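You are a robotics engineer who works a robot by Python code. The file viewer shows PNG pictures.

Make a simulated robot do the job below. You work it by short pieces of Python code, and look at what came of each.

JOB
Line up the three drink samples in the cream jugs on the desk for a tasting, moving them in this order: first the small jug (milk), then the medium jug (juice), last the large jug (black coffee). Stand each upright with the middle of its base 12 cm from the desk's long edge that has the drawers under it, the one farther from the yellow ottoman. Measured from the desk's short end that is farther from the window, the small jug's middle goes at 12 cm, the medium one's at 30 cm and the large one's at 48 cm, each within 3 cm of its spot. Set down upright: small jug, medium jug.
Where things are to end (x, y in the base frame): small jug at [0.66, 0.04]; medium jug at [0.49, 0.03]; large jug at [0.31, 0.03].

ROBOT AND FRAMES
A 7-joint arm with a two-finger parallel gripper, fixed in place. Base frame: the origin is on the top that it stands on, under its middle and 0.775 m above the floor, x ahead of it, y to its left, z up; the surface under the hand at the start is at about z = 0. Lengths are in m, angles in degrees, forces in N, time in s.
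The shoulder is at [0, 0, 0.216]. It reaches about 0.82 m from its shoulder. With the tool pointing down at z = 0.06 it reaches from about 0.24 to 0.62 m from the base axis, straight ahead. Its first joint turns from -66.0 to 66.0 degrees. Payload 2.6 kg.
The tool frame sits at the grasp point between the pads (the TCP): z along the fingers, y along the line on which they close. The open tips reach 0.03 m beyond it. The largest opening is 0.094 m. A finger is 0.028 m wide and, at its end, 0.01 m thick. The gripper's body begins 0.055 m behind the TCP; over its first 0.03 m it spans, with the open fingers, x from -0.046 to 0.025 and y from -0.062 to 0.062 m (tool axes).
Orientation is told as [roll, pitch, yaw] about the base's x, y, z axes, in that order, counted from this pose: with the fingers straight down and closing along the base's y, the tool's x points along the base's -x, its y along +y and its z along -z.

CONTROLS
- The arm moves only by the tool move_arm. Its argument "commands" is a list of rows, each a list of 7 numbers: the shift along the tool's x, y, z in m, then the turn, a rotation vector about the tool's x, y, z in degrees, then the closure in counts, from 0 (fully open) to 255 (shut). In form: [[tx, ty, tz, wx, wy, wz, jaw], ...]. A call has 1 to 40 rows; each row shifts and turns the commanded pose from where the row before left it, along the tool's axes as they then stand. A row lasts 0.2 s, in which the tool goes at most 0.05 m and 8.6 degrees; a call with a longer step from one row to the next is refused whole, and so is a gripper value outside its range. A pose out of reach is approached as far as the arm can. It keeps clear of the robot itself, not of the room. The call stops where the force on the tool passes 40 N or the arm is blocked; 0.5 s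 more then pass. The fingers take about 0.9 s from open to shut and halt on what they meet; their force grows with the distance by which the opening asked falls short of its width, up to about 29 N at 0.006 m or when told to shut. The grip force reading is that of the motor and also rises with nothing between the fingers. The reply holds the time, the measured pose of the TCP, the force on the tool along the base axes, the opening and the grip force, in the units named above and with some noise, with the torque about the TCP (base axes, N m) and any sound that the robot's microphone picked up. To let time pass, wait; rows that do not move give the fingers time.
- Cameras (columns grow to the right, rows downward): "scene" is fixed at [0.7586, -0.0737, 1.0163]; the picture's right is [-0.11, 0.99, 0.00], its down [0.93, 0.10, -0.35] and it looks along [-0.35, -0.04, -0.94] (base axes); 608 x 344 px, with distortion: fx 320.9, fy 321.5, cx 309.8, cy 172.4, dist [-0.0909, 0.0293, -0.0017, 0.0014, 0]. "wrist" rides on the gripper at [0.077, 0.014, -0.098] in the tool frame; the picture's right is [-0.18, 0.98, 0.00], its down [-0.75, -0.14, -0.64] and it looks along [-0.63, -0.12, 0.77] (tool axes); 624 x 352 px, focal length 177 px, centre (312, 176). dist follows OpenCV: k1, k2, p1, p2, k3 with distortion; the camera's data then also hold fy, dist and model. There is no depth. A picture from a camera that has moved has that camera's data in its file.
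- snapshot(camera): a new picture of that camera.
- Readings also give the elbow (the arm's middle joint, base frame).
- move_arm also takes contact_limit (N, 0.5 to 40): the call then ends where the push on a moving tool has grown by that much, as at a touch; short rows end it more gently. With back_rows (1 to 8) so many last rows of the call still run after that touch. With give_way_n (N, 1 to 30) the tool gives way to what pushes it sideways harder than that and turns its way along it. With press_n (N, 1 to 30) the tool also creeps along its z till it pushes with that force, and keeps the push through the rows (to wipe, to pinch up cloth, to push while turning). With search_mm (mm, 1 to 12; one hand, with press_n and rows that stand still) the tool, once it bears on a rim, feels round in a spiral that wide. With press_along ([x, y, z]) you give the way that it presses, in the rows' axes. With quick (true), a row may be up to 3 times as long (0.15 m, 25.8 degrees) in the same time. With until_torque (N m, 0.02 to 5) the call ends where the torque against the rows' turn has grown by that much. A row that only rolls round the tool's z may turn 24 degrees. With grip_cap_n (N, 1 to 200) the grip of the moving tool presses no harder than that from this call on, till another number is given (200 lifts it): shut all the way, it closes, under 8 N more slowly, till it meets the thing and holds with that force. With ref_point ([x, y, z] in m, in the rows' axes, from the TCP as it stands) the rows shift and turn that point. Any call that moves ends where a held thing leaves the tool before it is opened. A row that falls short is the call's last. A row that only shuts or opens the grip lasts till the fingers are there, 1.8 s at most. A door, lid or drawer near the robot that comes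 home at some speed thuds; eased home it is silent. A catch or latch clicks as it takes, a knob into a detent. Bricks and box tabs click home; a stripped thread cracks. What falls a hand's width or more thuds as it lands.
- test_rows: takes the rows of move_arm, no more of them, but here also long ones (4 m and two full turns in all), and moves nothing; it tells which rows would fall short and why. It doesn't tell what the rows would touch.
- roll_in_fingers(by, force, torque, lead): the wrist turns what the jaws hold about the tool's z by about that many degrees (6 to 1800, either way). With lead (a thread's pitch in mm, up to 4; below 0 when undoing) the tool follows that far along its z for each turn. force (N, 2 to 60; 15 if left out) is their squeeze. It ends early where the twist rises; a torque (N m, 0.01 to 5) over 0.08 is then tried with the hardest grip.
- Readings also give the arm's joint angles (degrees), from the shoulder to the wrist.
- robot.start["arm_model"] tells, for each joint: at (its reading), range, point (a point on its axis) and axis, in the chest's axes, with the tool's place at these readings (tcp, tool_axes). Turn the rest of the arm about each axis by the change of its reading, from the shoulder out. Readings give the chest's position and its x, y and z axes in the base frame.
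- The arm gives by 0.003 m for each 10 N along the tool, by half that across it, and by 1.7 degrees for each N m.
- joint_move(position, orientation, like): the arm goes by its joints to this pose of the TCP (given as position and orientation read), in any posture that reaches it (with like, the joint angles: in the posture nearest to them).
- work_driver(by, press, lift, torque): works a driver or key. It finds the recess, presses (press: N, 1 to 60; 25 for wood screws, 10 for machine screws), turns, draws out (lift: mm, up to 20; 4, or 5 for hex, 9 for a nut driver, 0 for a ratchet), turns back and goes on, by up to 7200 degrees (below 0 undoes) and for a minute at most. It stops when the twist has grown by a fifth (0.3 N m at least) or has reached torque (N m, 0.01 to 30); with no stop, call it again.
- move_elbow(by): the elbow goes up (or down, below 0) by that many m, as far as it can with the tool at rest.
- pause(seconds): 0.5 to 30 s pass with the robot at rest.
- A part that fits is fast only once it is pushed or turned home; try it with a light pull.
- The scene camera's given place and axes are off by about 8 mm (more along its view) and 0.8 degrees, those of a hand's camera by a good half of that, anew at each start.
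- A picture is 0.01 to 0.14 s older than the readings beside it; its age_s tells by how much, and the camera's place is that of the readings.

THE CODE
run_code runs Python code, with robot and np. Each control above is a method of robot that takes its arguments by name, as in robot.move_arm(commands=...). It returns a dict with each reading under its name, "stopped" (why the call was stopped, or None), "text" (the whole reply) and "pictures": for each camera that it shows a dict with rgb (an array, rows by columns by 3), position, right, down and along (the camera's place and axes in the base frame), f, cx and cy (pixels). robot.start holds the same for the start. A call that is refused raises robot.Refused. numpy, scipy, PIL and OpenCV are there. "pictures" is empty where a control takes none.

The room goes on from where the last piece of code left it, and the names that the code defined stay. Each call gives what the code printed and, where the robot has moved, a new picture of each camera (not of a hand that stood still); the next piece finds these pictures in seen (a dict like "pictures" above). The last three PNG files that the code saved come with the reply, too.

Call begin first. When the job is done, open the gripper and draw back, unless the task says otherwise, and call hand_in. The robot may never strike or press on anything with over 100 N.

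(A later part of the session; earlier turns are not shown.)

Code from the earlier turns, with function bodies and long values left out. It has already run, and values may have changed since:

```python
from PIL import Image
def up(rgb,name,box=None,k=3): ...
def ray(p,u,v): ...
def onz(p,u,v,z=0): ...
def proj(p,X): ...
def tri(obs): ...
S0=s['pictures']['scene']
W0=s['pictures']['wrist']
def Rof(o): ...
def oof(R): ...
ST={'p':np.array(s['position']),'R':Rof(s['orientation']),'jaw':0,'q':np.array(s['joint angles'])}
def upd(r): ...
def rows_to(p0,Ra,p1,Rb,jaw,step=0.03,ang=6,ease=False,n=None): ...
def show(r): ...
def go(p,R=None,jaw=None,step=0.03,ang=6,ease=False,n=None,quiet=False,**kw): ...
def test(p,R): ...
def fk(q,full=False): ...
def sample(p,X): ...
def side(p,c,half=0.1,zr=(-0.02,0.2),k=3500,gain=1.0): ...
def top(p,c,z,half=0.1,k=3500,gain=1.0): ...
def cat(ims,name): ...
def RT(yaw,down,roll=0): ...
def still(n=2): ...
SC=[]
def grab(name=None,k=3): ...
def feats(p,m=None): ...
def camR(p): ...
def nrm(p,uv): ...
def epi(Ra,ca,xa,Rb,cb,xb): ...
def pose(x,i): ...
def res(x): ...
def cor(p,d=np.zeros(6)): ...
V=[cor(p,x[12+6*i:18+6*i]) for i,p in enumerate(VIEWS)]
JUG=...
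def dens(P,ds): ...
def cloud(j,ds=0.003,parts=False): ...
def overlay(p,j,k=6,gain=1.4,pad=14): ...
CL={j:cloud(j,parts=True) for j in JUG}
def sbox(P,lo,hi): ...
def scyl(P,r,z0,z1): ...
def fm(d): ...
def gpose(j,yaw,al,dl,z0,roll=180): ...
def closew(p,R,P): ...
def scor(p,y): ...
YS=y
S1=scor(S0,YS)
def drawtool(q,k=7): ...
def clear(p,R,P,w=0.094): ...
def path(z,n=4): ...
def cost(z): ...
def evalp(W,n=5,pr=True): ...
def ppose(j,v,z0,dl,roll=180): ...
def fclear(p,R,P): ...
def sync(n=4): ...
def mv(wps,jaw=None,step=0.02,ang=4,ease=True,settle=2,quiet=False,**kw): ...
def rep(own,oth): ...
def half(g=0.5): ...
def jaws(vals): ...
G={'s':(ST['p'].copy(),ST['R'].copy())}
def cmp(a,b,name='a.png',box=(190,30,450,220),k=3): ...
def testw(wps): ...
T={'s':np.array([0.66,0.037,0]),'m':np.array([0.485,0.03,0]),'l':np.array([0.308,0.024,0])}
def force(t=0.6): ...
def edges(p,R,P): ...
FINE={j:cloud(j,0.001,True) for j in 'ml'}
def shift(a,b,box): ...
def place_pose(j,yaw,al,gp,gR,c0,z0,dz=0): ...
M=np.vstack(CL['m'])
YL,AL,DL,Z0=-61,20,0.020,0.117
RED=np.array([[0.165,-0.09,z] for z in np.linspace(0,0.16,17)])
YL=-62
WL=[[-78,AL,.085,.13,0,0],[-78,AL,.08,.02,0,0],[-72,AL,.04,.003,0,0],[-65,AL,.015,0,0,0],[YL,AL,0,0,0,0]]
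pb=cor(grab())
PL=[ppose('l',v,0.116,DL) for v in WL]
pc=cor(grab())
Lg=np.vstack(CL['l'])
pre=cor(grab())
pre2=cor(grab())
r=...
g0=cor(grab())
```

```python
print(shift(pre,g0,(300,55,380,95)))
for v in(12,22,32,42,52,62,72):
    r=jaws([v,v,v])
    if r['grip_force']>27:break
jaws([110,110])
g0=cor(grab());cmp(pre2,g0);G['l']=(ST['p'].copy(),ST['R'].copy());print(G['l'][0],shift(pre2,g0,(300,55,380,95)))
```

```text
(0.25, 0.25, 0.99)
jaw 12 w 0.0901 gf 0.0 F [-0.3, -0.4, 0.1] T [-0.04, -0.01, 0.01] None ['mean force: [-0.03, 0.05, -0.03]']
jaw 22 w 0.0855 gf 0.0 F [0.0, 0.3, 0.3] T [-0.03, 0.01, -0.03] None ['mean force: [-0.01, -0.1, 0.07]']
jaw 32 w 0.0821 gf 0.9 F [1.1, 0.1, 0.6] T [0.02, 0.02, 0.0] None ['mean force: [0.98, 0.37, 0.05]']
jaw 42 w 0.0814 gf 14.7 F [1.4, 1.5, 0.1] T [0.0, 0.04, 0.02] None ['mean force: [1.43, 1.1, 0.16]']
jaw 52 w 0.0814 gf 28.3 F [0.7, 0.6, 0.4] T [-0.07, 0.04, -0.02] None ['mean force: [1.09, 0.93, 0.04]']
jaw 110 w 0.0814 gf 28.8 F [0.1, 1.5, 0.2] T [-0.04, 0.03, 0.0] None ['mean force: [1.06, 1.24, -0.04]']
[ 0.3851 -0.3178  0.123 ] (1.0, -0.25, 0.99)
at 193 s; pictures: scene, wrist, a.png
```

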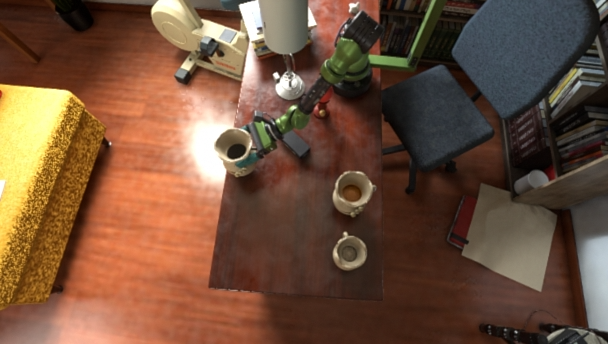

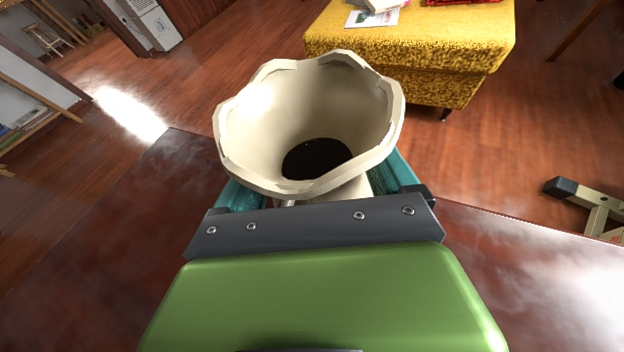

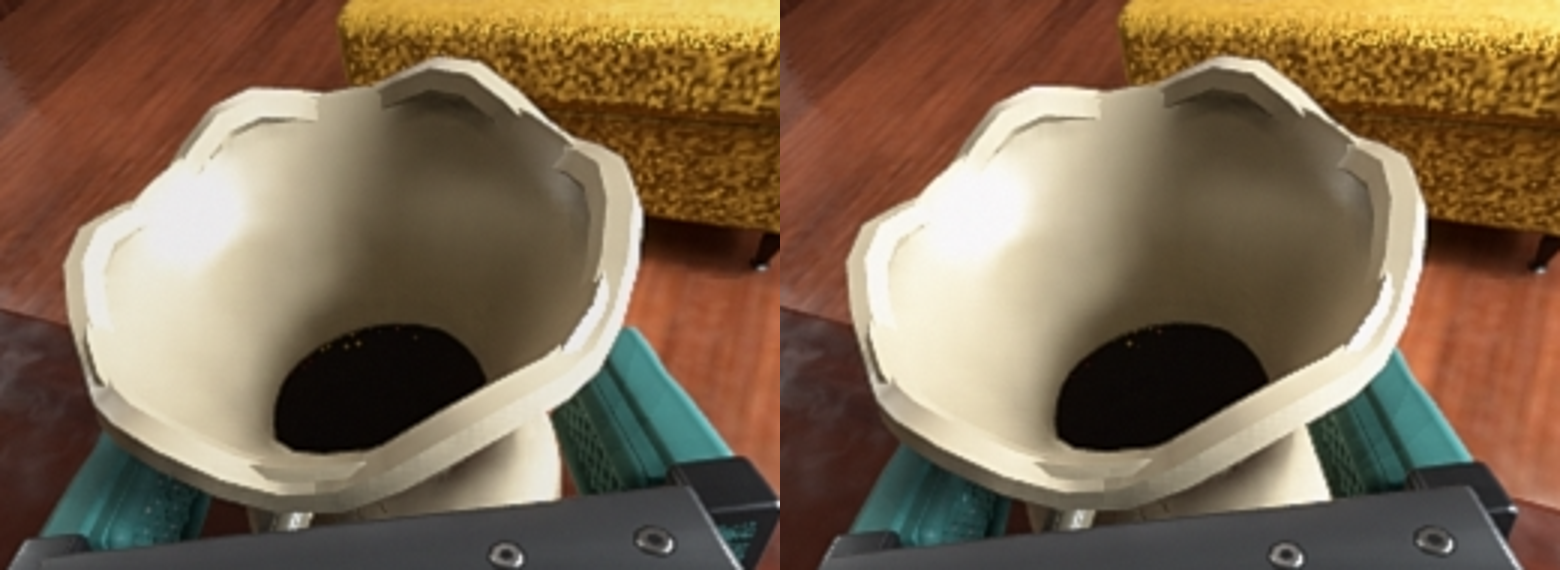

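```python
BX=(300,55,380,95)
r=mv([(ST['cp']+[0,0,0.012],ST['cR'])],step=0.003);force(0.6)
g1=cor(grab());force(3.0);g1b=cor(grab());cmp(g0,g1b)
print(shift(g0,g1,BX),shift(g0,g1b,BX),shift(g0,g1b,(260,178,340,196)),shift(g1,g1b,(260,178,340,196)))
```

```text
pos [ 0.3848 -0.3191  0.1346] err mm [ 0.2 -0.5  0.2] deg [0.18 0.29 0.23] F [0.4, -1.0, -9.8] T [0.2, 0.1, 0.04] w 0.0814 28.9 q [-3.2, 34.7, -34.9, 125.3, -151.9, 44.9, -12.1]
  > mean force: [-0.22, -0.2, -9.22]
z 0.1345 meanF [0.47, -0.1, -9.5] T [0.17, 0.06, -0.02] w 0.0814 []
z 0.1345 meanF [-0.01, 0.01, -9.66] T [0.13, 0.09, 0.02] w 0.0814 []
(0.25, 0.75, 0.99) (0.25, 0.75, 0.99) (-0.25, -0.75, 0.99) (0.0, 0.0, 1.0)
at 199 s; pictures: scene, wrist, a.png
```

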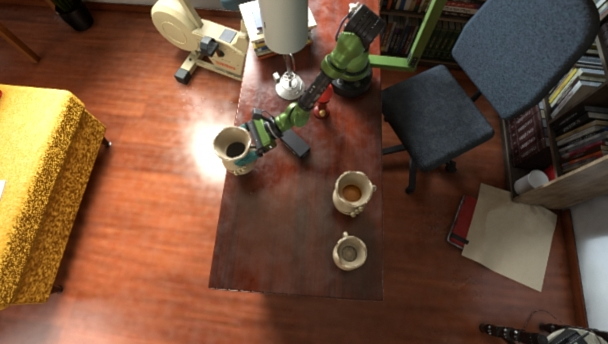

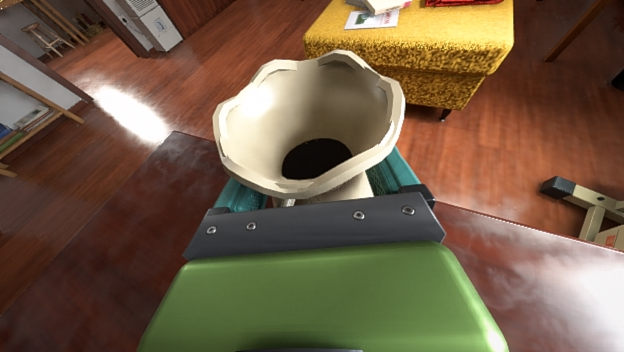

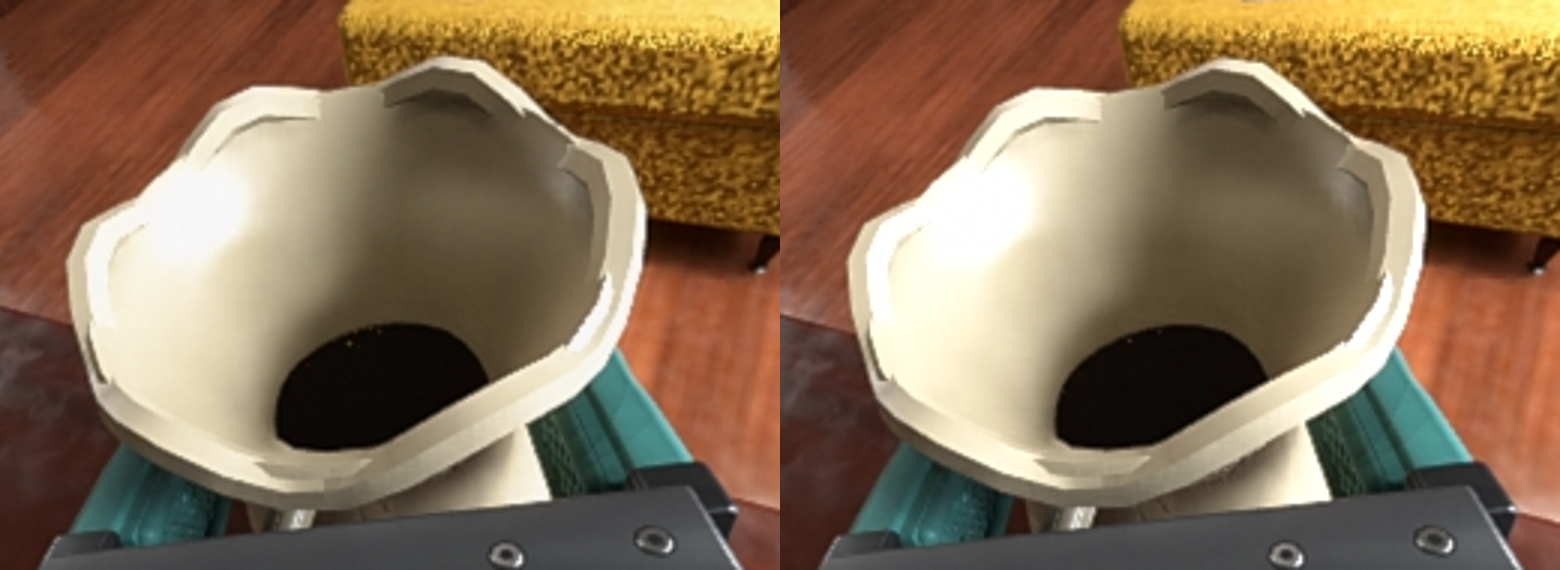

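```python
gp,gR=G['l'];G0=np.array([0.3937,-0.336,0.116]);loc=gR.T@(G0-gp)
def jp(x,y,dz,yaw,al=19.5):
    R=RT(yaw,al,180);return np.array([x,y,0.116+dz])-R@loc,R
T['l']=np.array([0.309,0.026,0])
print('box top',tri([(S1,190+660/6,100+347/6),(cor(W0),573/3,383/3)]))
K=[(0.3937,-0.33,0.05,-66),(0.345,-0.22,0.055,-86),(0.309,0.026,0.05,-88),(0.309,0.026,0.0,-88)]
for a,b in zip(K[:-1],K[1:]):
    for t in(0,.25,.5,.75,1):
        v=np.array(a)*(1-t)+np.array(b)*t;p,R=jp(*v)
        print(v,'red %.0f med %.0f jug-med %.0f'%(1e3*min(clear(p,R,RED).values())-32,1e3*min(clear(p,R,M).values()),1e3*(np.linalg.norm(M[:,:2]-v[:2],axis=1).min()-0.07)))
w=[jp(*k) for k in K]
if testw(w):
    r=mv(w[:1],step=0.008,ang=1)
    if not r['stopped']: r=mv(w[1:2],step=0.01,ang=2)
g2=cor(grab());cmp(g0,g2);print(shift(g0,g2,(260,178,340,196)),ST['r']['elbow'])
```

```text
box top (array([ 0.3527, -0.1469,  0.0164]), [0.001, 0.001])
[  0.3937  -0.33     0.05   -66.    ] red 96 med 164 jug-med 247
[  0.3815  -0.3025   0.0513 -71.    ] red 95 med 141 jug-med 224
[  0.3693  -0.275    0.0525 -76.    ] red 100 med 121 jug-med 202
[  0.3572  -0.2475   0.0538 -81.    ] red 98 med 106 jug-med 181
[  0.345  -0.22    0.055 -86.   ] red 85 med 95 jug-med 162
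[  0.345  -0.22    0.055 -86.   ] red 85 med 95 jug-med 162
[  0.336   -0.1585   0.0538 -86.5   ] red 72 med 71 jug-med 116
[  0.327   -0.097    0.0525 -87.    ] red 65 med 54 jug-med 78
[  0.318   -0.0355   0.0513 -87.5   ] red 74 med 52 jug-med 55
[  0.309   0.026   0.05  -88.   ] red 103 med 57 jug-med 52
[  0.309   0.026   0.05  -88.   ] red 103 med 57 jug-med 52
[  0.309    0.026    0.0375 -88.    ] red 102 med 57 jug-med 52
[  0.309   0.026   0.025 -88.   ] red 102 med 56 jug-med 52
[  0.309    0.026    0.0125 -88.    ] red 102 med 56 jug-med 52
[  0.309   0.026   0.    -88.   ] red 102 med 58 jug-med 52
every row is in reach
pos [ 0.3854 -0.311   0.1732] err mm [-1.1  0.2  0.3] deg [0.3  0.06 0.19] F [-0.7, 0.0, -9.7] T [0.11, 0.06, -0.01] w 0.0814 28.2 q [-10.0, 29.5, -39.5, 124.0, -135.8, 40.9, -25.0]
  > mean force: [-0.05, -0.01, -9.4]
pos [ 0.3433 -0.2001  0.1776] err mm [-1.3 -0.3 -0.3] deg [-0.1   0.06  0.31] F [-0.1, 0.0, -9.2] T [0.12, 0.05, 0.01] w 0.0813 28.1 q [-30.1, 26.8, -36.7, 125.8, -94.4, 66.2, -54.6]
  > mean force: [0.12, -0.14, -10.42]
(-3.25, -2.25, 0.79) [0.1461, 0.0644, 0.4815]
at 206 s; pictures: scene, wrist, a.png
```

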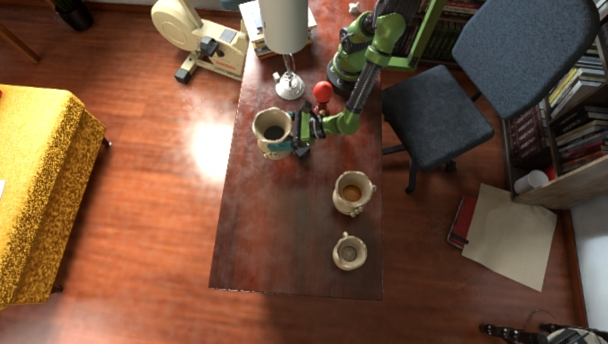

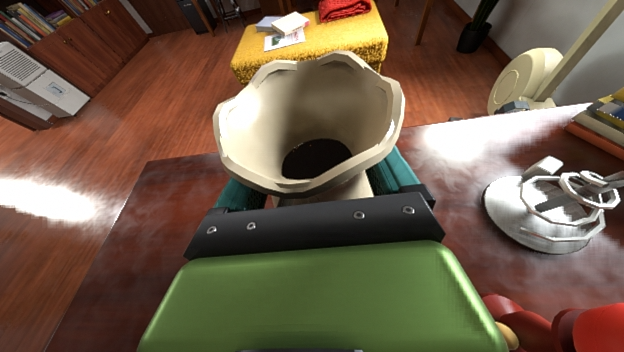

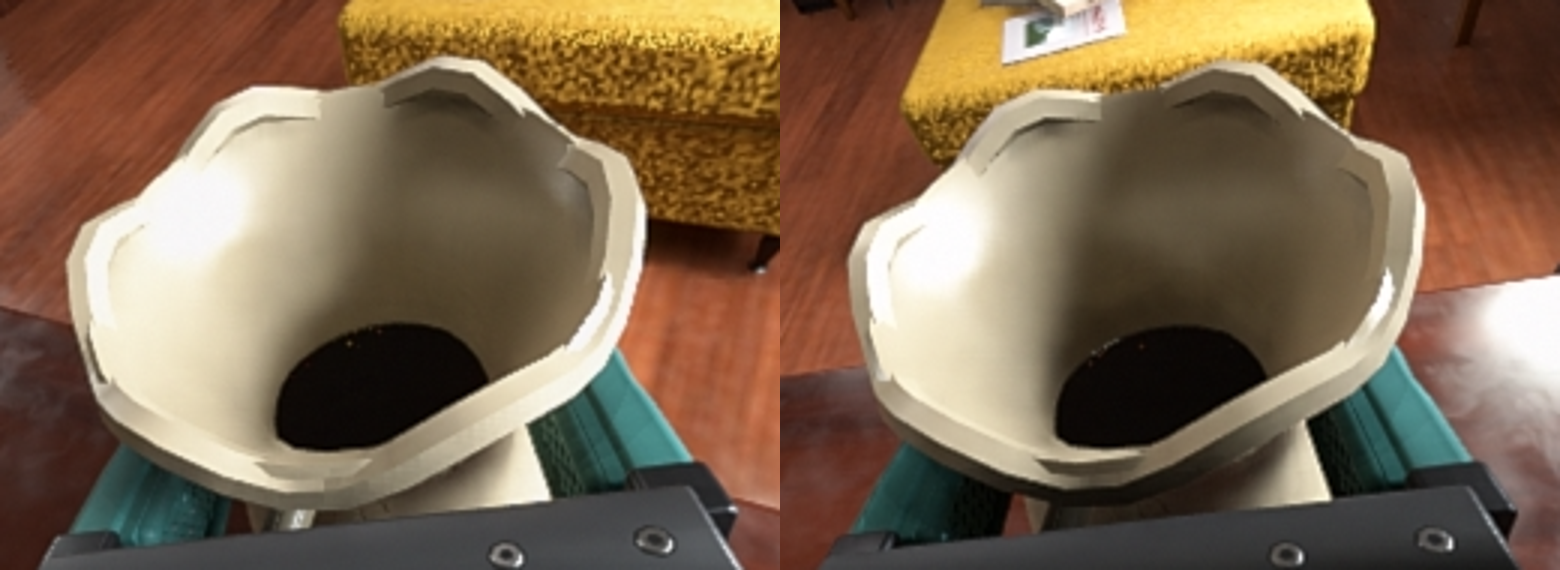

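```python
r=mv(w[2:3],step=0.012,ang=2);print(r['elbow'])
if not r['stopped']:
    r=mv([jp(0.309,0.026,0.01,-88,19)],step=0.006);print(r['elbow'])
g2=cor(grab());cmp(g0,g2);force()
```

```text
pos [0.3075 0.0454 0.1733] err mm [-1.8 -0.8  0.4] deg [-0.11  0.16  0.13] F [-0.2, 0.8, -10.0] T [0.16, 0.01, 0.02] w 0.0813 28.3 q [-51.1, 30.1, -15.8, 114.5, -80.1, 107.3, -67.6]
  > mean force: [-0.19, 0.06, -9.89]
[0.1163, 0.1344, 0.4722]
pos [0.3076 0.0459 0.132 ] err mm [-1.7 -0.3 -0.7] deg [0.1  0.1  0.42] F [0.1, 0.6, -9.2] T [0.14, 0.0, 0.02] w 0.0813 28.2 q [-49.2, 36.3, -13.4, 114.5, -77.2, 102.0, -60.2]
  > mean force: [0.1, 0.08, -9.59]
[0.1378, 0.1521, 0.452]
z 0.1323 meanF [-0.03, -0.12, -9.95] T [0.17, -0.01, 0.04] w 0.0813 []
at 217 s; pictures: scene, wrist, a.png
```

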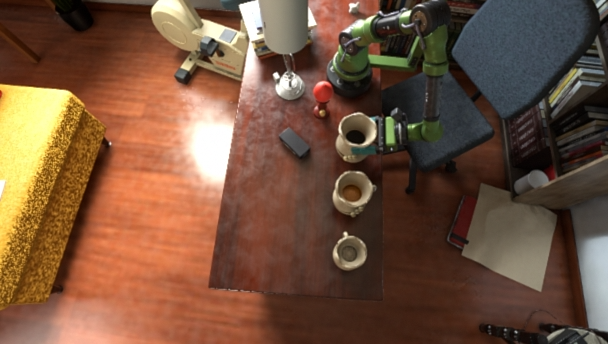

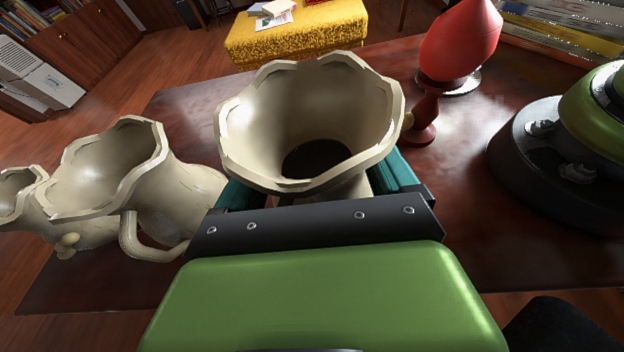

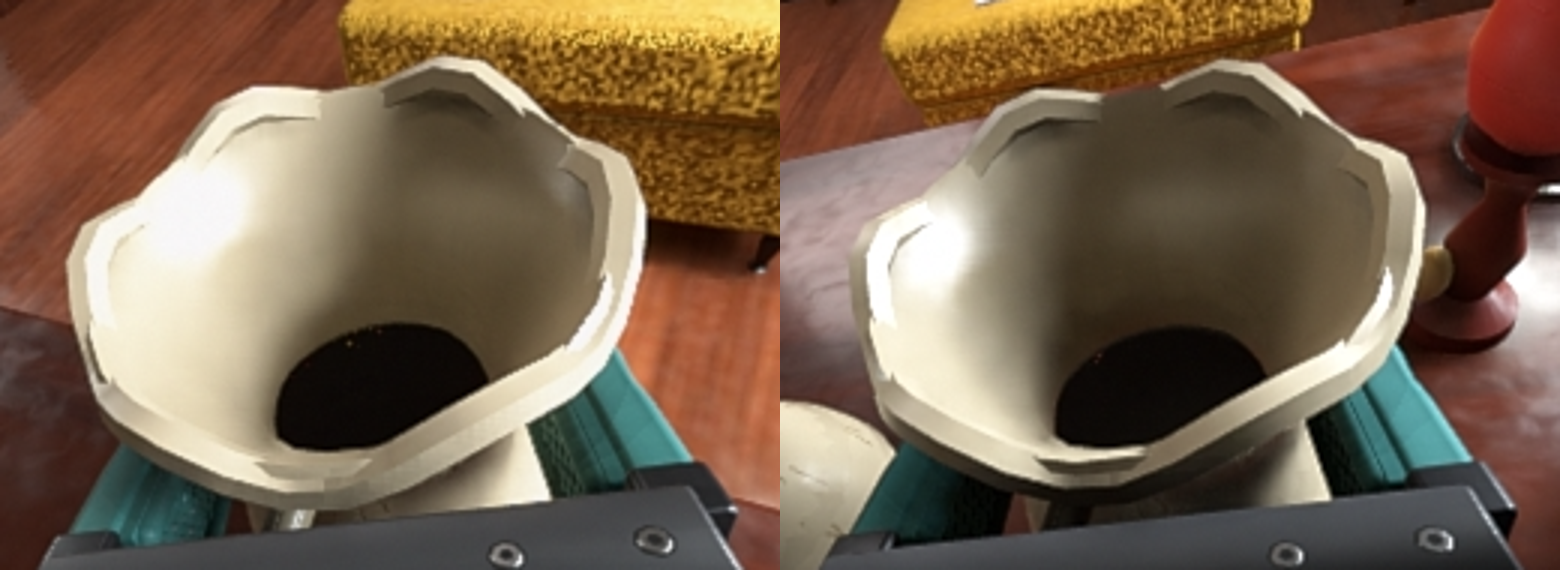

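```python
Rp=ST['cR']
mv([(ST['cp']+[0.001,0,-0.004],Rp)],step=0.002);force()
for i in range(12):
    r=mv([(ST['cp']+[0,0,-0.0015],Rp)],step=0.001,ease=False,quiet=True);f=force()
    if f[2]>-1.5:
        still(2);f=force()
        if f[2]>-4:break
g3=cor(grab())
if f[2]>-4:
    jaws([52,52]);jaws([42,42]);jaws([32,32]);jaws([22,22]);jaws([12,0,0])
g4=cor(grab());cmp(g3,g4);print(ST['p'],ST['cp'])
JL=dict(JUG['l']);JL['c']=[0.308,0.026];JL['h']=72.5
cat([overlay(g4,JL,gain=1.0)],'b.png')
```

```text
pos [0.3079 0.0465 0.1285] err mm [-2.4  0.3 -0.2] deg [0.2  0.11 0.32] F [-0.1, 0.1, -9.5] T [0.15, 0.03, 0.02] w 0.0813 28.8 q [-49.0, 36.8, -13.3, 114.3, -77.1, 101.7, -59.9]
  > mean force: [0.49, 0.33, -9.47]
z 0.1285 meanF [0.23, 0.09, -9.48] T [0.17, 0.0, 0.01] w 0.0813 []
z 0.1272 meanF [-0.02, -0.1, -9.5] T [0.12, 0.0, 0.0] w 0.0813 []
z 0.1264 meanF [-0.24, -0.07, -9.92] T [0.19, 0.01, 0.02] w 0.0813 []
z 0.1241 meanF [0.0, 0.15, -9.49] T [0.14, 0.02, -0.06] w 0.0813 []
z 0.1225 meanF [-0.2, 0.15, -9.71] T [0.13, 0.02, 0.0] w 0.0813 []
z 0.1221 meanF [0.26, 0.91, -6.09] T [0.11, 0.06, -0.01] w 0.0813 []
z 0.1221 meanF [0.52, 0.27, -0.22] T [0.09, 0.06, -0.01] w 0.0813 []
z 0.1221 meanF [0.48, 0.66, 0.05] T [0.08, 0.07, 0.02] w 0.0813 []
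jaw 52 w 0.0813 gf 28.6 F [0.7, 0.7, -8.8] T [0.15, 0.02, -0.02] None ['mean force: [-0.05, 0.14, -9.08]']
jaw 42 w 0.0814 gf 15.5 F [0.2, -0.5, -6.6] T [0.15, 0.02, -0.01] None ['mean force: [-0.1, -0.49, -7.84]']
jaw 32 w 0.0819 gf 0.0 F [0.2, 0.8, 0.3] T [0.06, -0.02, 0.0] None ['mean force: [-0.06, 0.11, -0.75]']
jaw 22 w 0.0858 gf 0.1 F [-0.6, -0.5, 0.3] T [-0.01, 0.02, 0.02] None ['mean force: [0.14, 0.19, 0.1]']
jaw 0 w 0.0939 gf 0.0 F [0.0, 0.3, -0.3] T [0.02, -0.03, 0.01] None ['mean force: [-0.06, 0.08, 0.42]']
[0.3106 0.0465 0.1217] [0.3103 0.0462 0.1197]
at 235 s; pictures: scene, wrist, a.png, b.png
```

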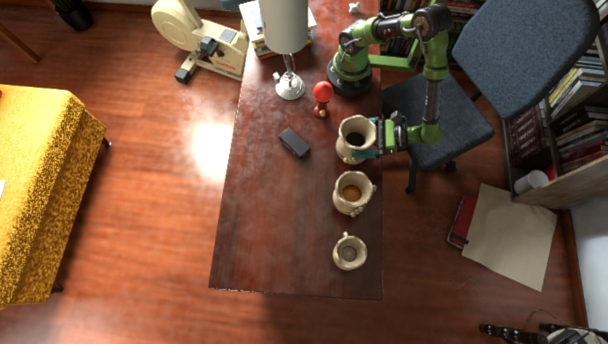

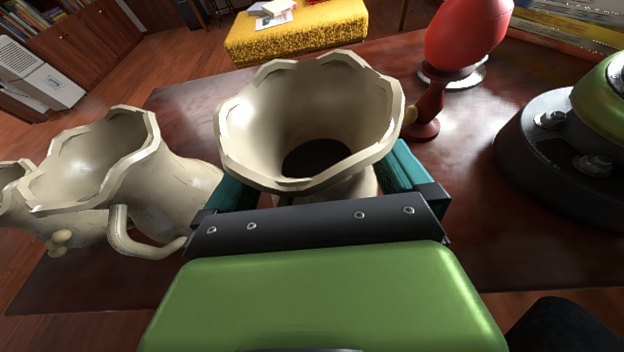

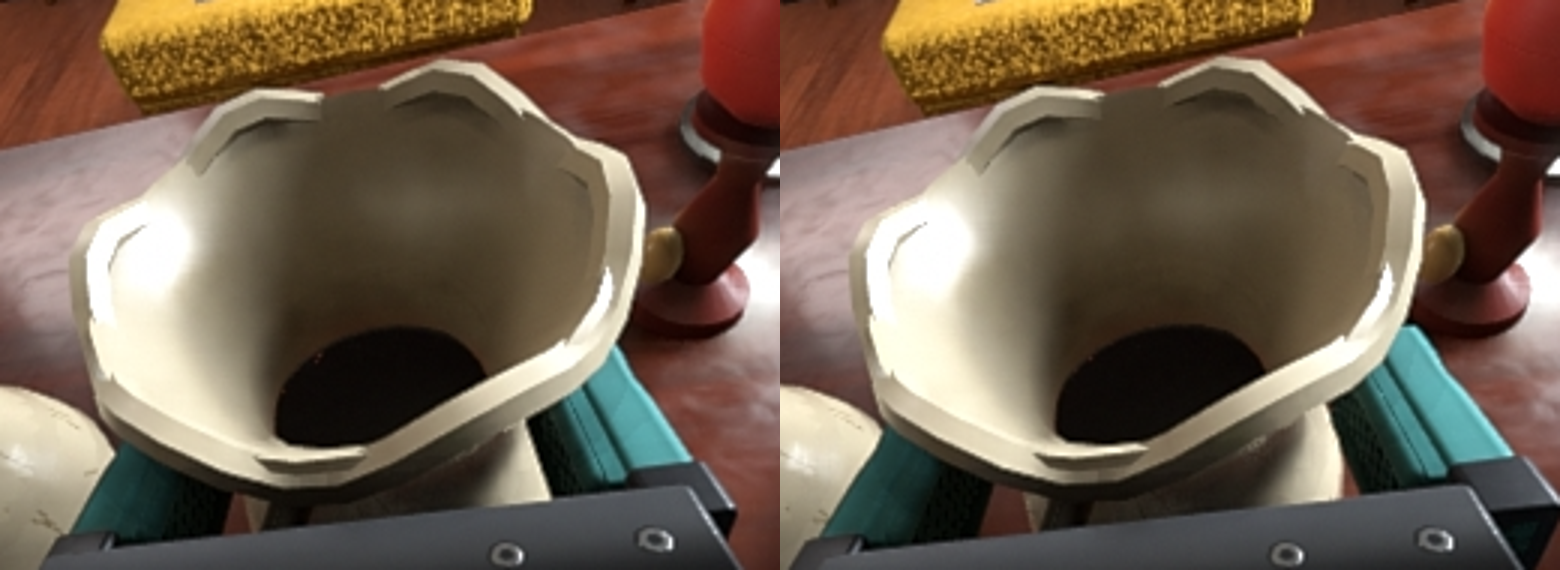

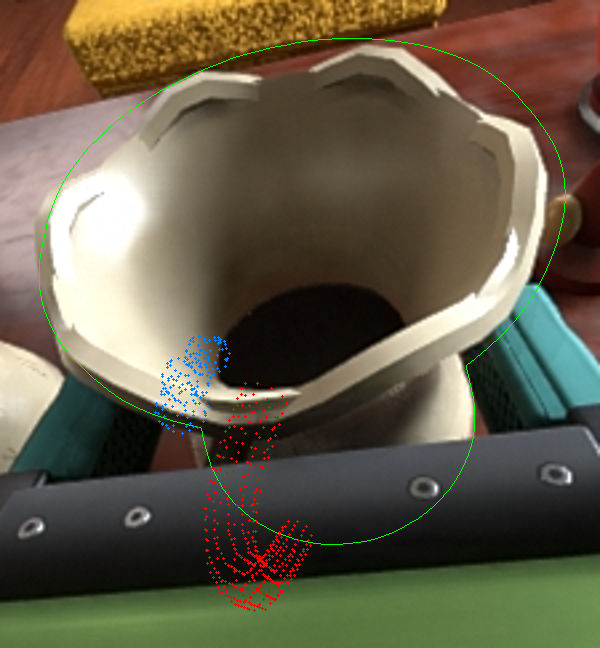

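```python
JL['c']=[0.310,0.027];JUG['l']=JL;CL['l']=cloud('l',parts=True);Lg=np.vstack(CL['l'])
f=np.array([np.cos(np.radians(-88)),np.sin(np.radians(-88)),0]);half(0.6);p0=ST['cp'].copy();Rp=ST['cR']
w=[(p0-f*0.03+[0,0,0.002],Rp),(p0-f*0.07+[0,0,0.02],Rp),(p0-f*0.072+[0.02,0,0.15],Rp)]
for t in np.linspace(0,1,5): p=w[1][0]*(1-t)+w[2][0]*t;print(fm(clear(p,Rp,Lg)),'med %.0f'%(1e3*min(clear(p,Rp,M).values())))
w[2]=(p0-f*0.072+[0,0,0.15],Rp)
if testw(w):
    r=mv(w[:1],step=0.005,ease=False,contact_limit=6)
    if not r['stopped']:
        r=mv(w[1:2],step=0.01);g5=cor(grab());print(ST['r']['elbow']);r=mv(w[2:],step=0.02);print(ST['r']['elbow'])
        cat([overlay(g5,'l',gain=1.0)],'b.png')
```

```text
fing 17.8 body 75.8 motor 75.9 wrist 120.8 cam 111.5 med 76
fing 14.3 body 87.4 motor 86.7 wrist 132.4 cam 125.6 med 75
fing 24.6 body 98.3 motor 98.2 wrist 143.2 cam 145.6 med 78
fing 50.0 body 114.4 motor 109.6 wrist 156.3 cam 168.8 med 92
fing 80.7 body 136.0 motor 127.1 wrist 174.5 cam 194.6 med 113
every row is in reach
pos [0.3072 0.0762 0.1219] err mm [-2.2 -0.2 -1. ] deg [-0.04  0.01  0.12] F [-0.3, -0.2, 0.7] T [0.01, -0.01, -0.03] w 0.0939 0.1 q [-51.3, 39.8, -12.2, 110.1, -76.0, 105.4, -61.2]
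  > mean force: [-0.32, -0.15, -0.1]
pos [0.3057 0.1145 0.1409] err mm [-2.4 -1.9  0. ] deg [-0.04  0.01  0.12] F [-0.2, -0.5, -0.2] T [-0.03, 0.02, 0.0] w 0.0939 0.1 q [-52.5, 39.9, -9.0, 103.6, -79.4, 115.9, -68.1]
  > mean force: [0.31, 0.5, -0.14]
[0.1385, 0.1697, 0.4353]
pos [0.307  0.1193 0.2709] err mm [-1.  1.  0.] deg [-0.04  0.04  0.03] F [1.0, 0.9, 0.8] T [-0.01, -0.01, -0.01] w 0.0939 0.1 q [-55.5, 25.5, -12.4, 98.8, -97.7, 138.6, -96.2]
  > mean force: [-0.11, 0.02, -0.21]
[0.0954, 0.1283, 0.4839]
at 242 s; pictures: scene, wrist, b.png
```

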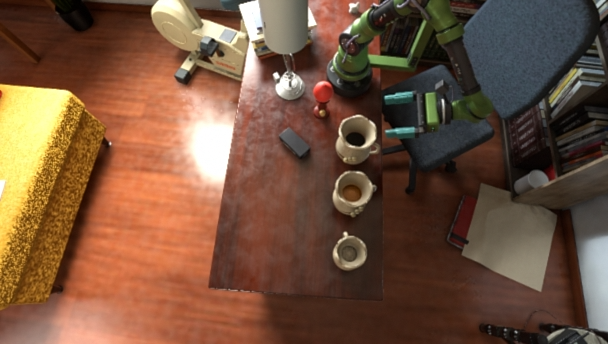

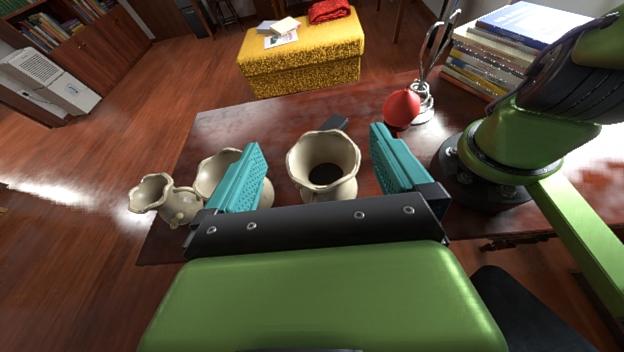

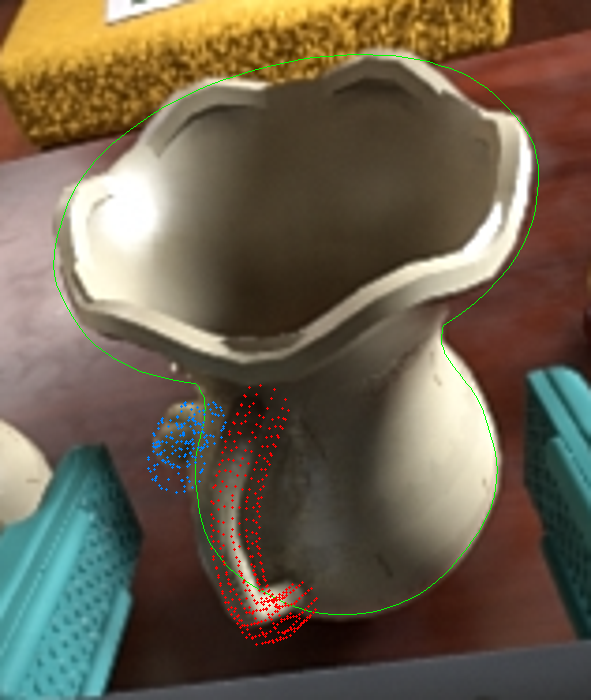

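```python
wv=[(np.array([0.46,0.21,0.29]),RT(-75,48,180))]
if testw(wv): mv(wv,step=0.025,ang=4)
pv=cor(grab());up(pv['rgb'],'a.png',(100,0,560,260),4)
sc_=scor(SC[-1],YS)
cat([overlay(pv,j,gain=1.0) for j in 'sml'],'b.png')
cat([Image.fromarray(np.asarray(p['rgb'])).crop((195,0,410,310)).resize((860,1240),Image.BICUBIC) for p in(S0,SC[-1])],'c.png')
for n,b in dict(red=(308,78,338,122),box=(276,124,314,162),lamp=(272,60,308,102)).items(): print(n,shift(S0,SC[-1],b))
```

```text
every row is in reach
pos [0.4594 0.21   0.29  ] err mm [-0.6  0.   0. ] deg [-0.33  0.07 -0.13] F [-0.1, -0.3, 0.3] T [0.01, -0.03, 0.02] w 0.0939 0.0 q [-41.8, 43.5, -7.1, 49.0, -81.0, 128.8, -118.5]
  > mean force: [-0.22, -0.28, -0.02]
red (0.0, 0.0, 1.0)
box (0.0, 0.0, 0.99)
lamp (0.0, 0.0, 1.0)
at 246 s; pictures: scene, wrist, a.png, b.png, c.png
```

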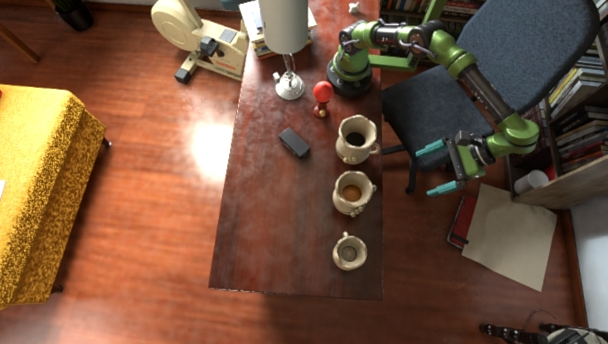

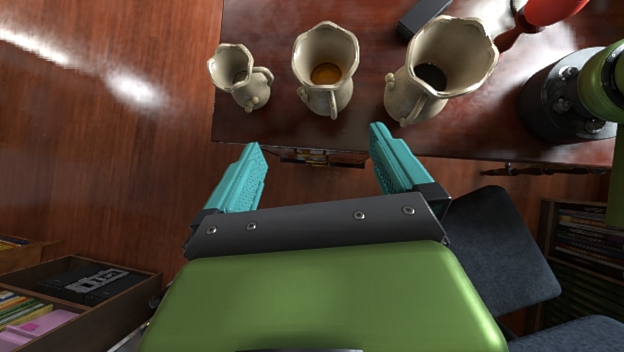

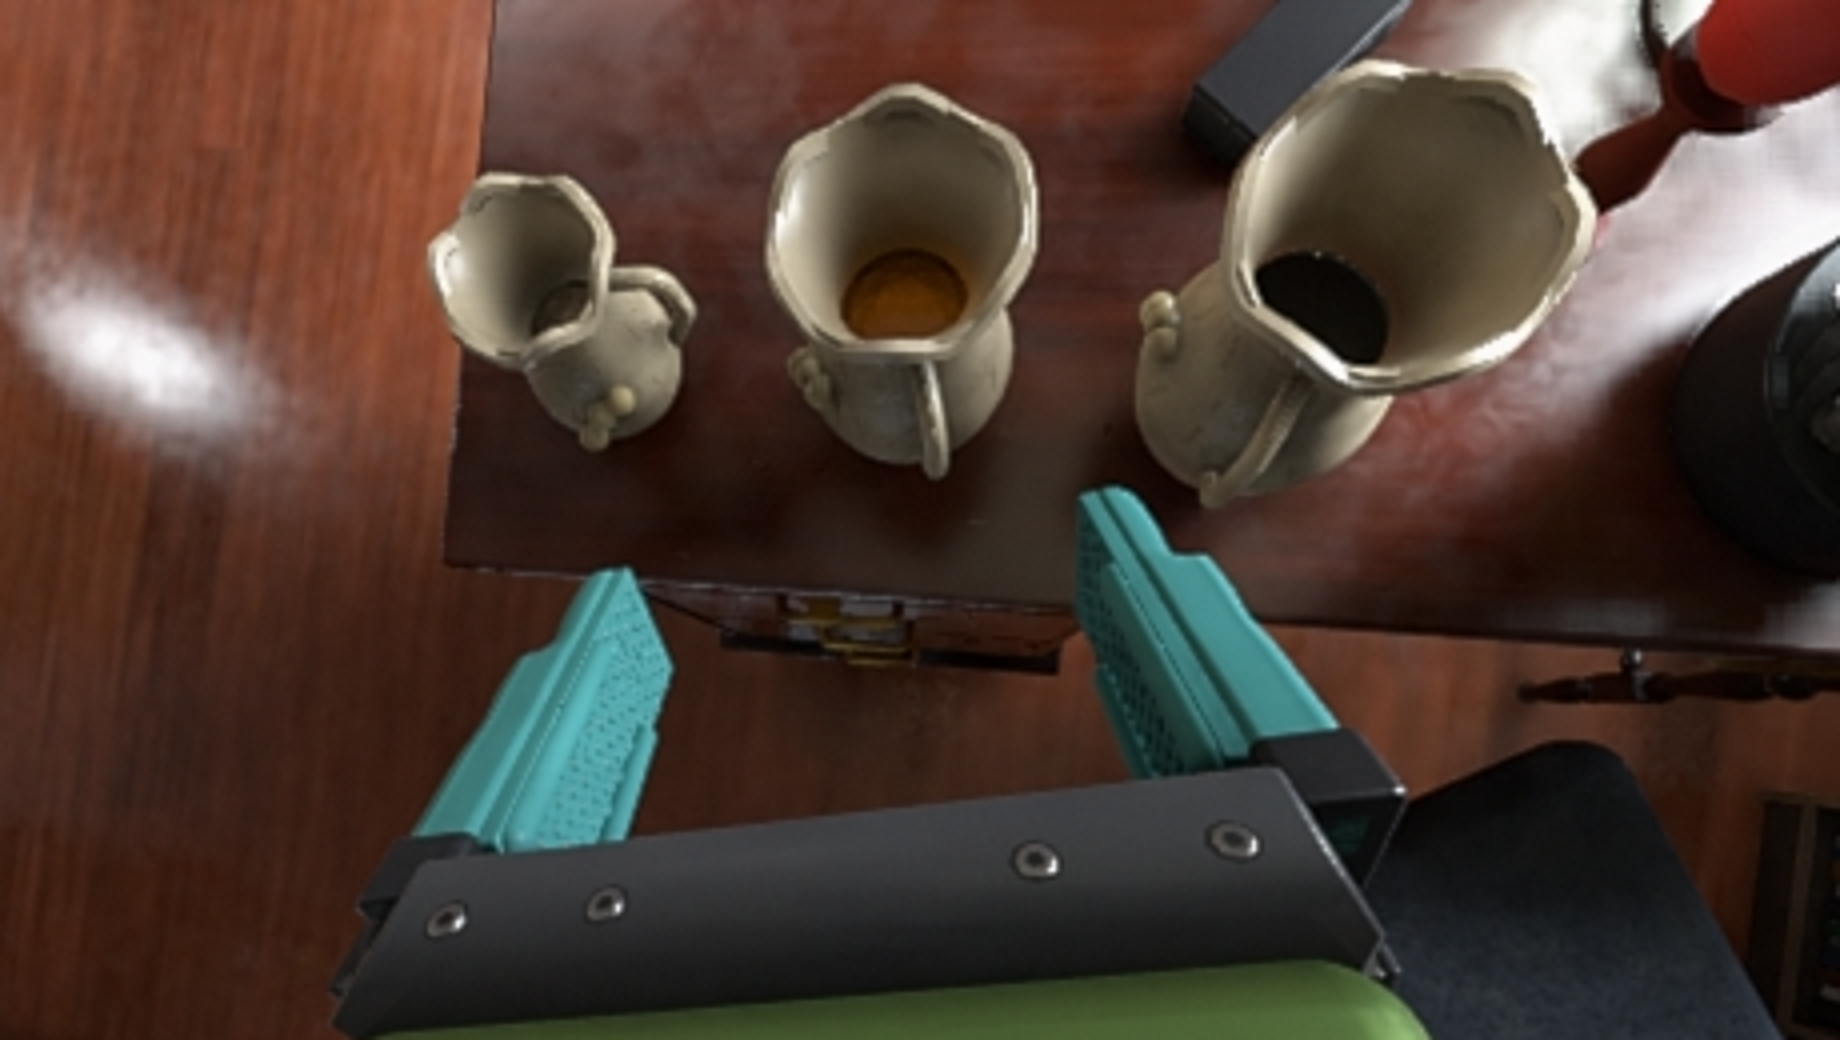

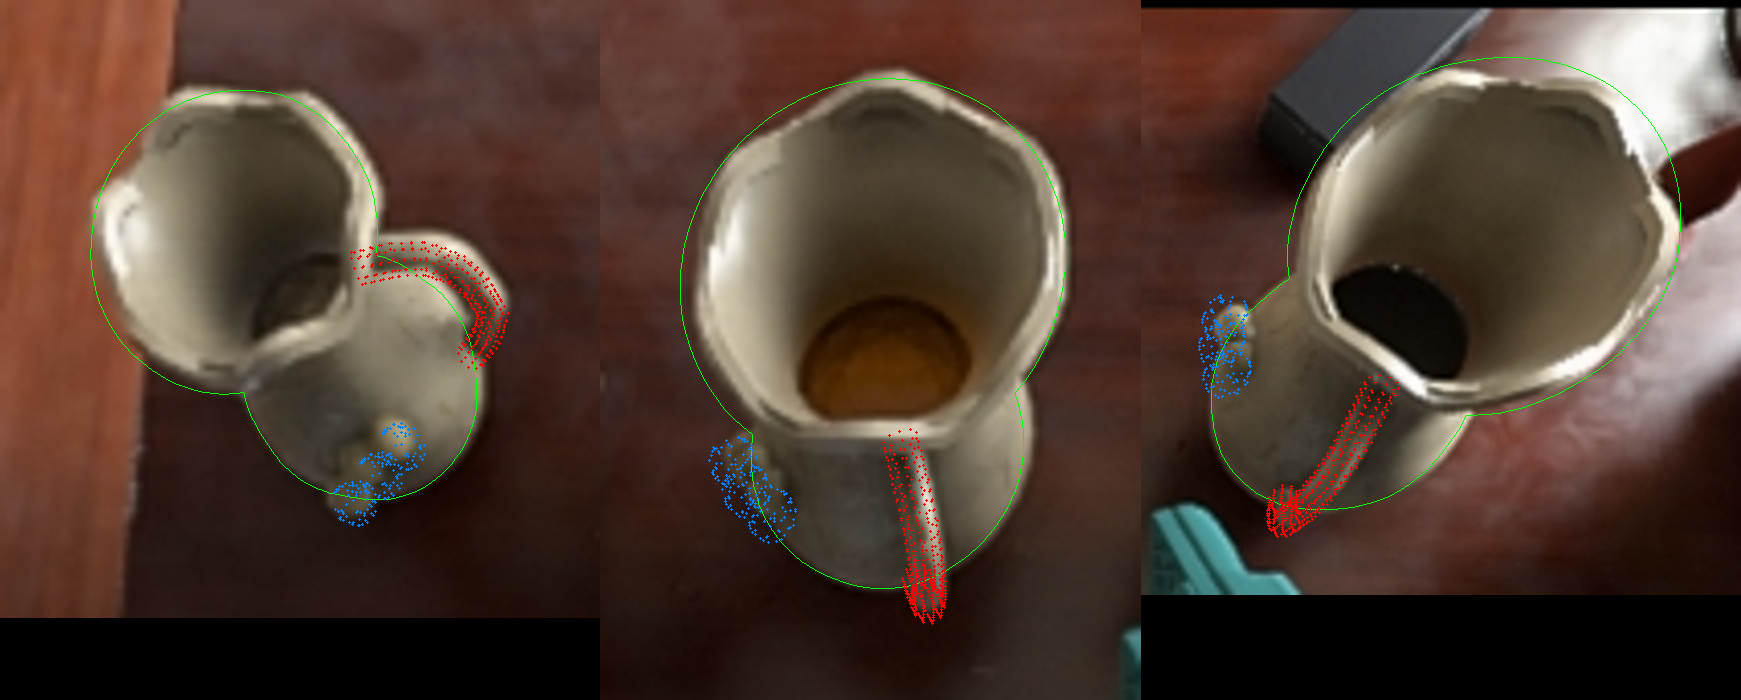

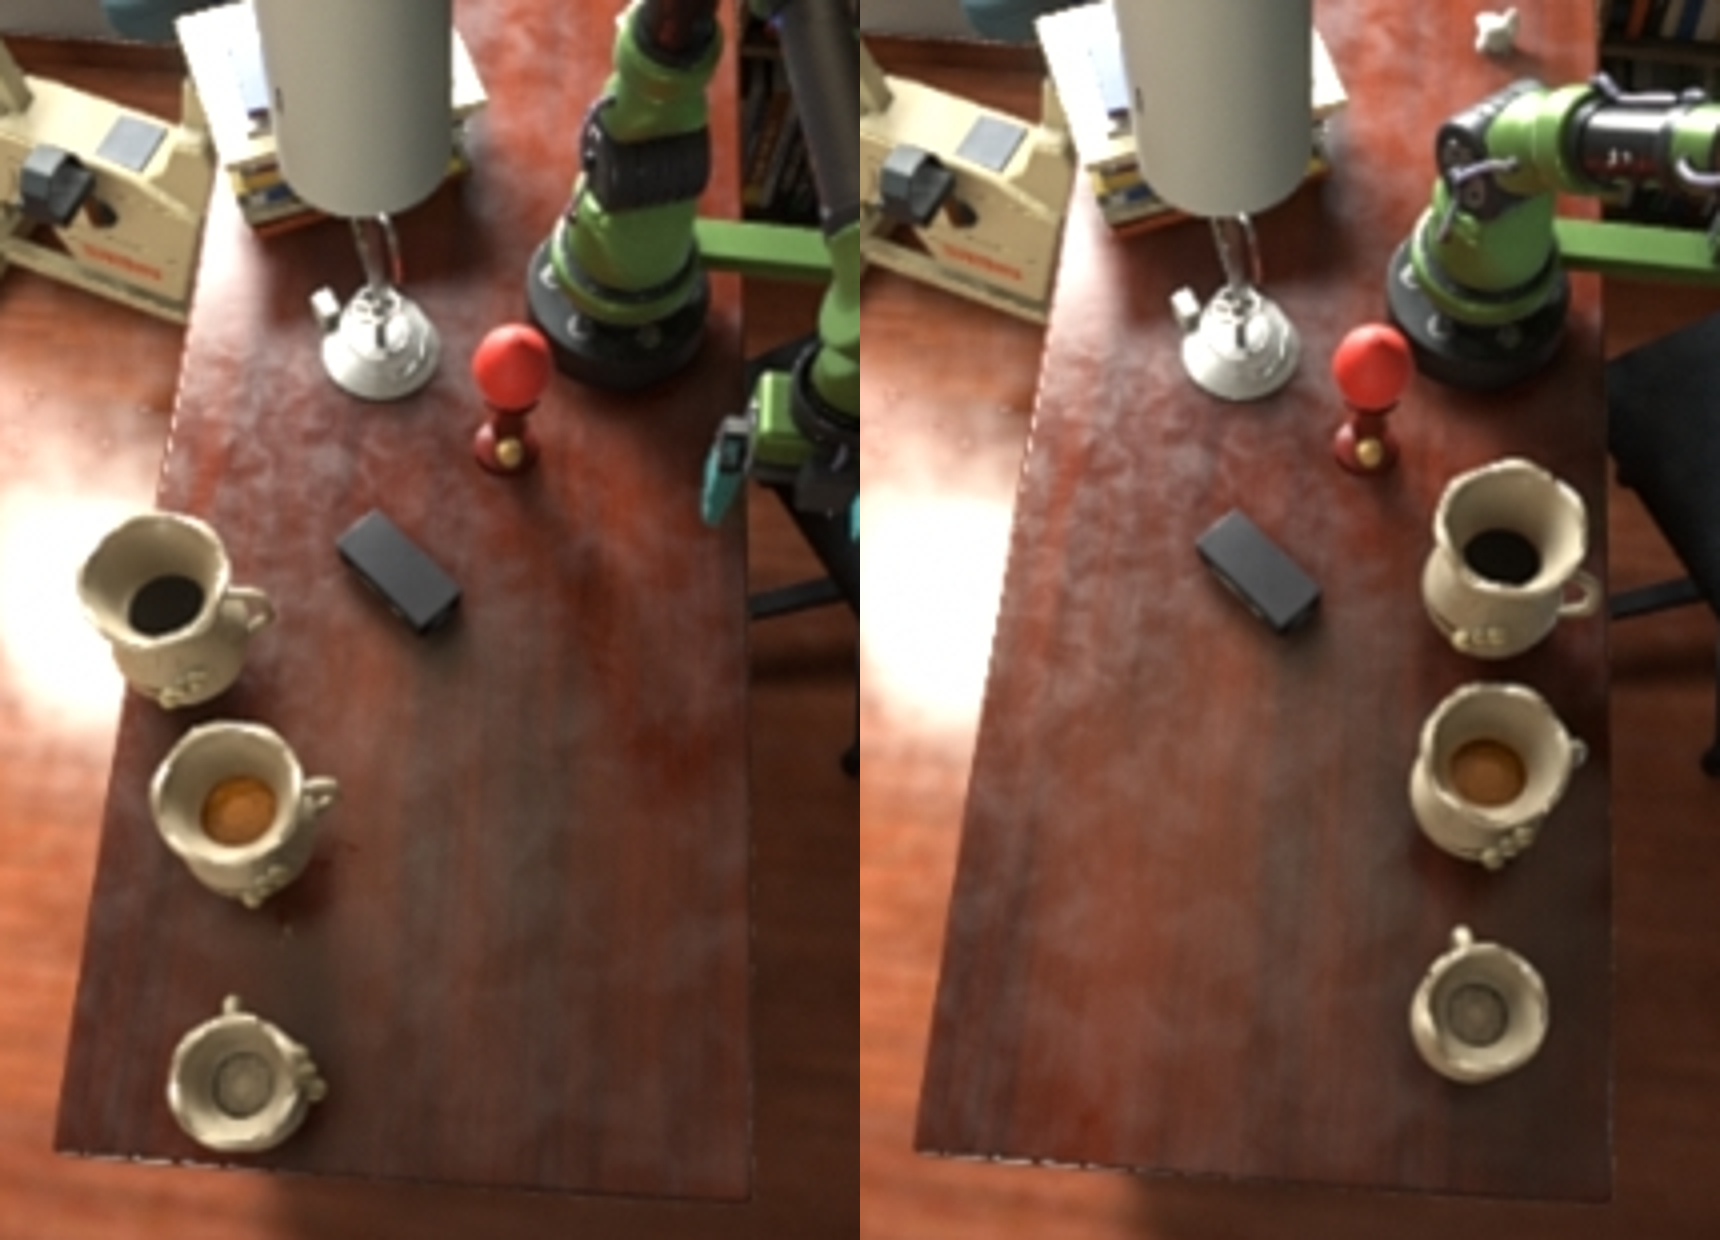

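```python
P=lambda u,v:onz(pv,100+u/4,v/4)[:2]
c0=P(446,566);cl=P(1700,652);cs=P(495,10)
ul=(cl-c0)/np.linalg.norm(cl-c0);us=(cs-c0)/np.linalg.norm(cs-c0);print(c0,cl,cs,ul@us)
for j,d in zip('sml',(.12,.30,.48)):
    c=np.array(JUG[j]['c'])-[0.001,0.0];v=c-c0
    print(j,c,'from drawer edge %.3f'%abs(ul[0]*v[1]-ul[1]*v[0]),'from short end %.3f (want %.2f)'%(abs(us[0]*v[1]-us[1]*v[0]),d))
```

```text
[0.7721 0.1574] [0.0566 0.1291] [ 0.7904 -0.2108] -0.010139622184399665
s [0.658 0.037] from drawer edge 0.116 from short end 0.120 (want 0.12)
m [0.484 0.03 ] from drawer edge 0.116 from short end 0.294 (want 0.30)
l [0.309 0.027] from drawer edge 0.112 from short end 0.469 (want 0.48)
at 246 s; pictures: none, as the robot has not moved
```

Request:
hand_in()

```text
Handed in.
```

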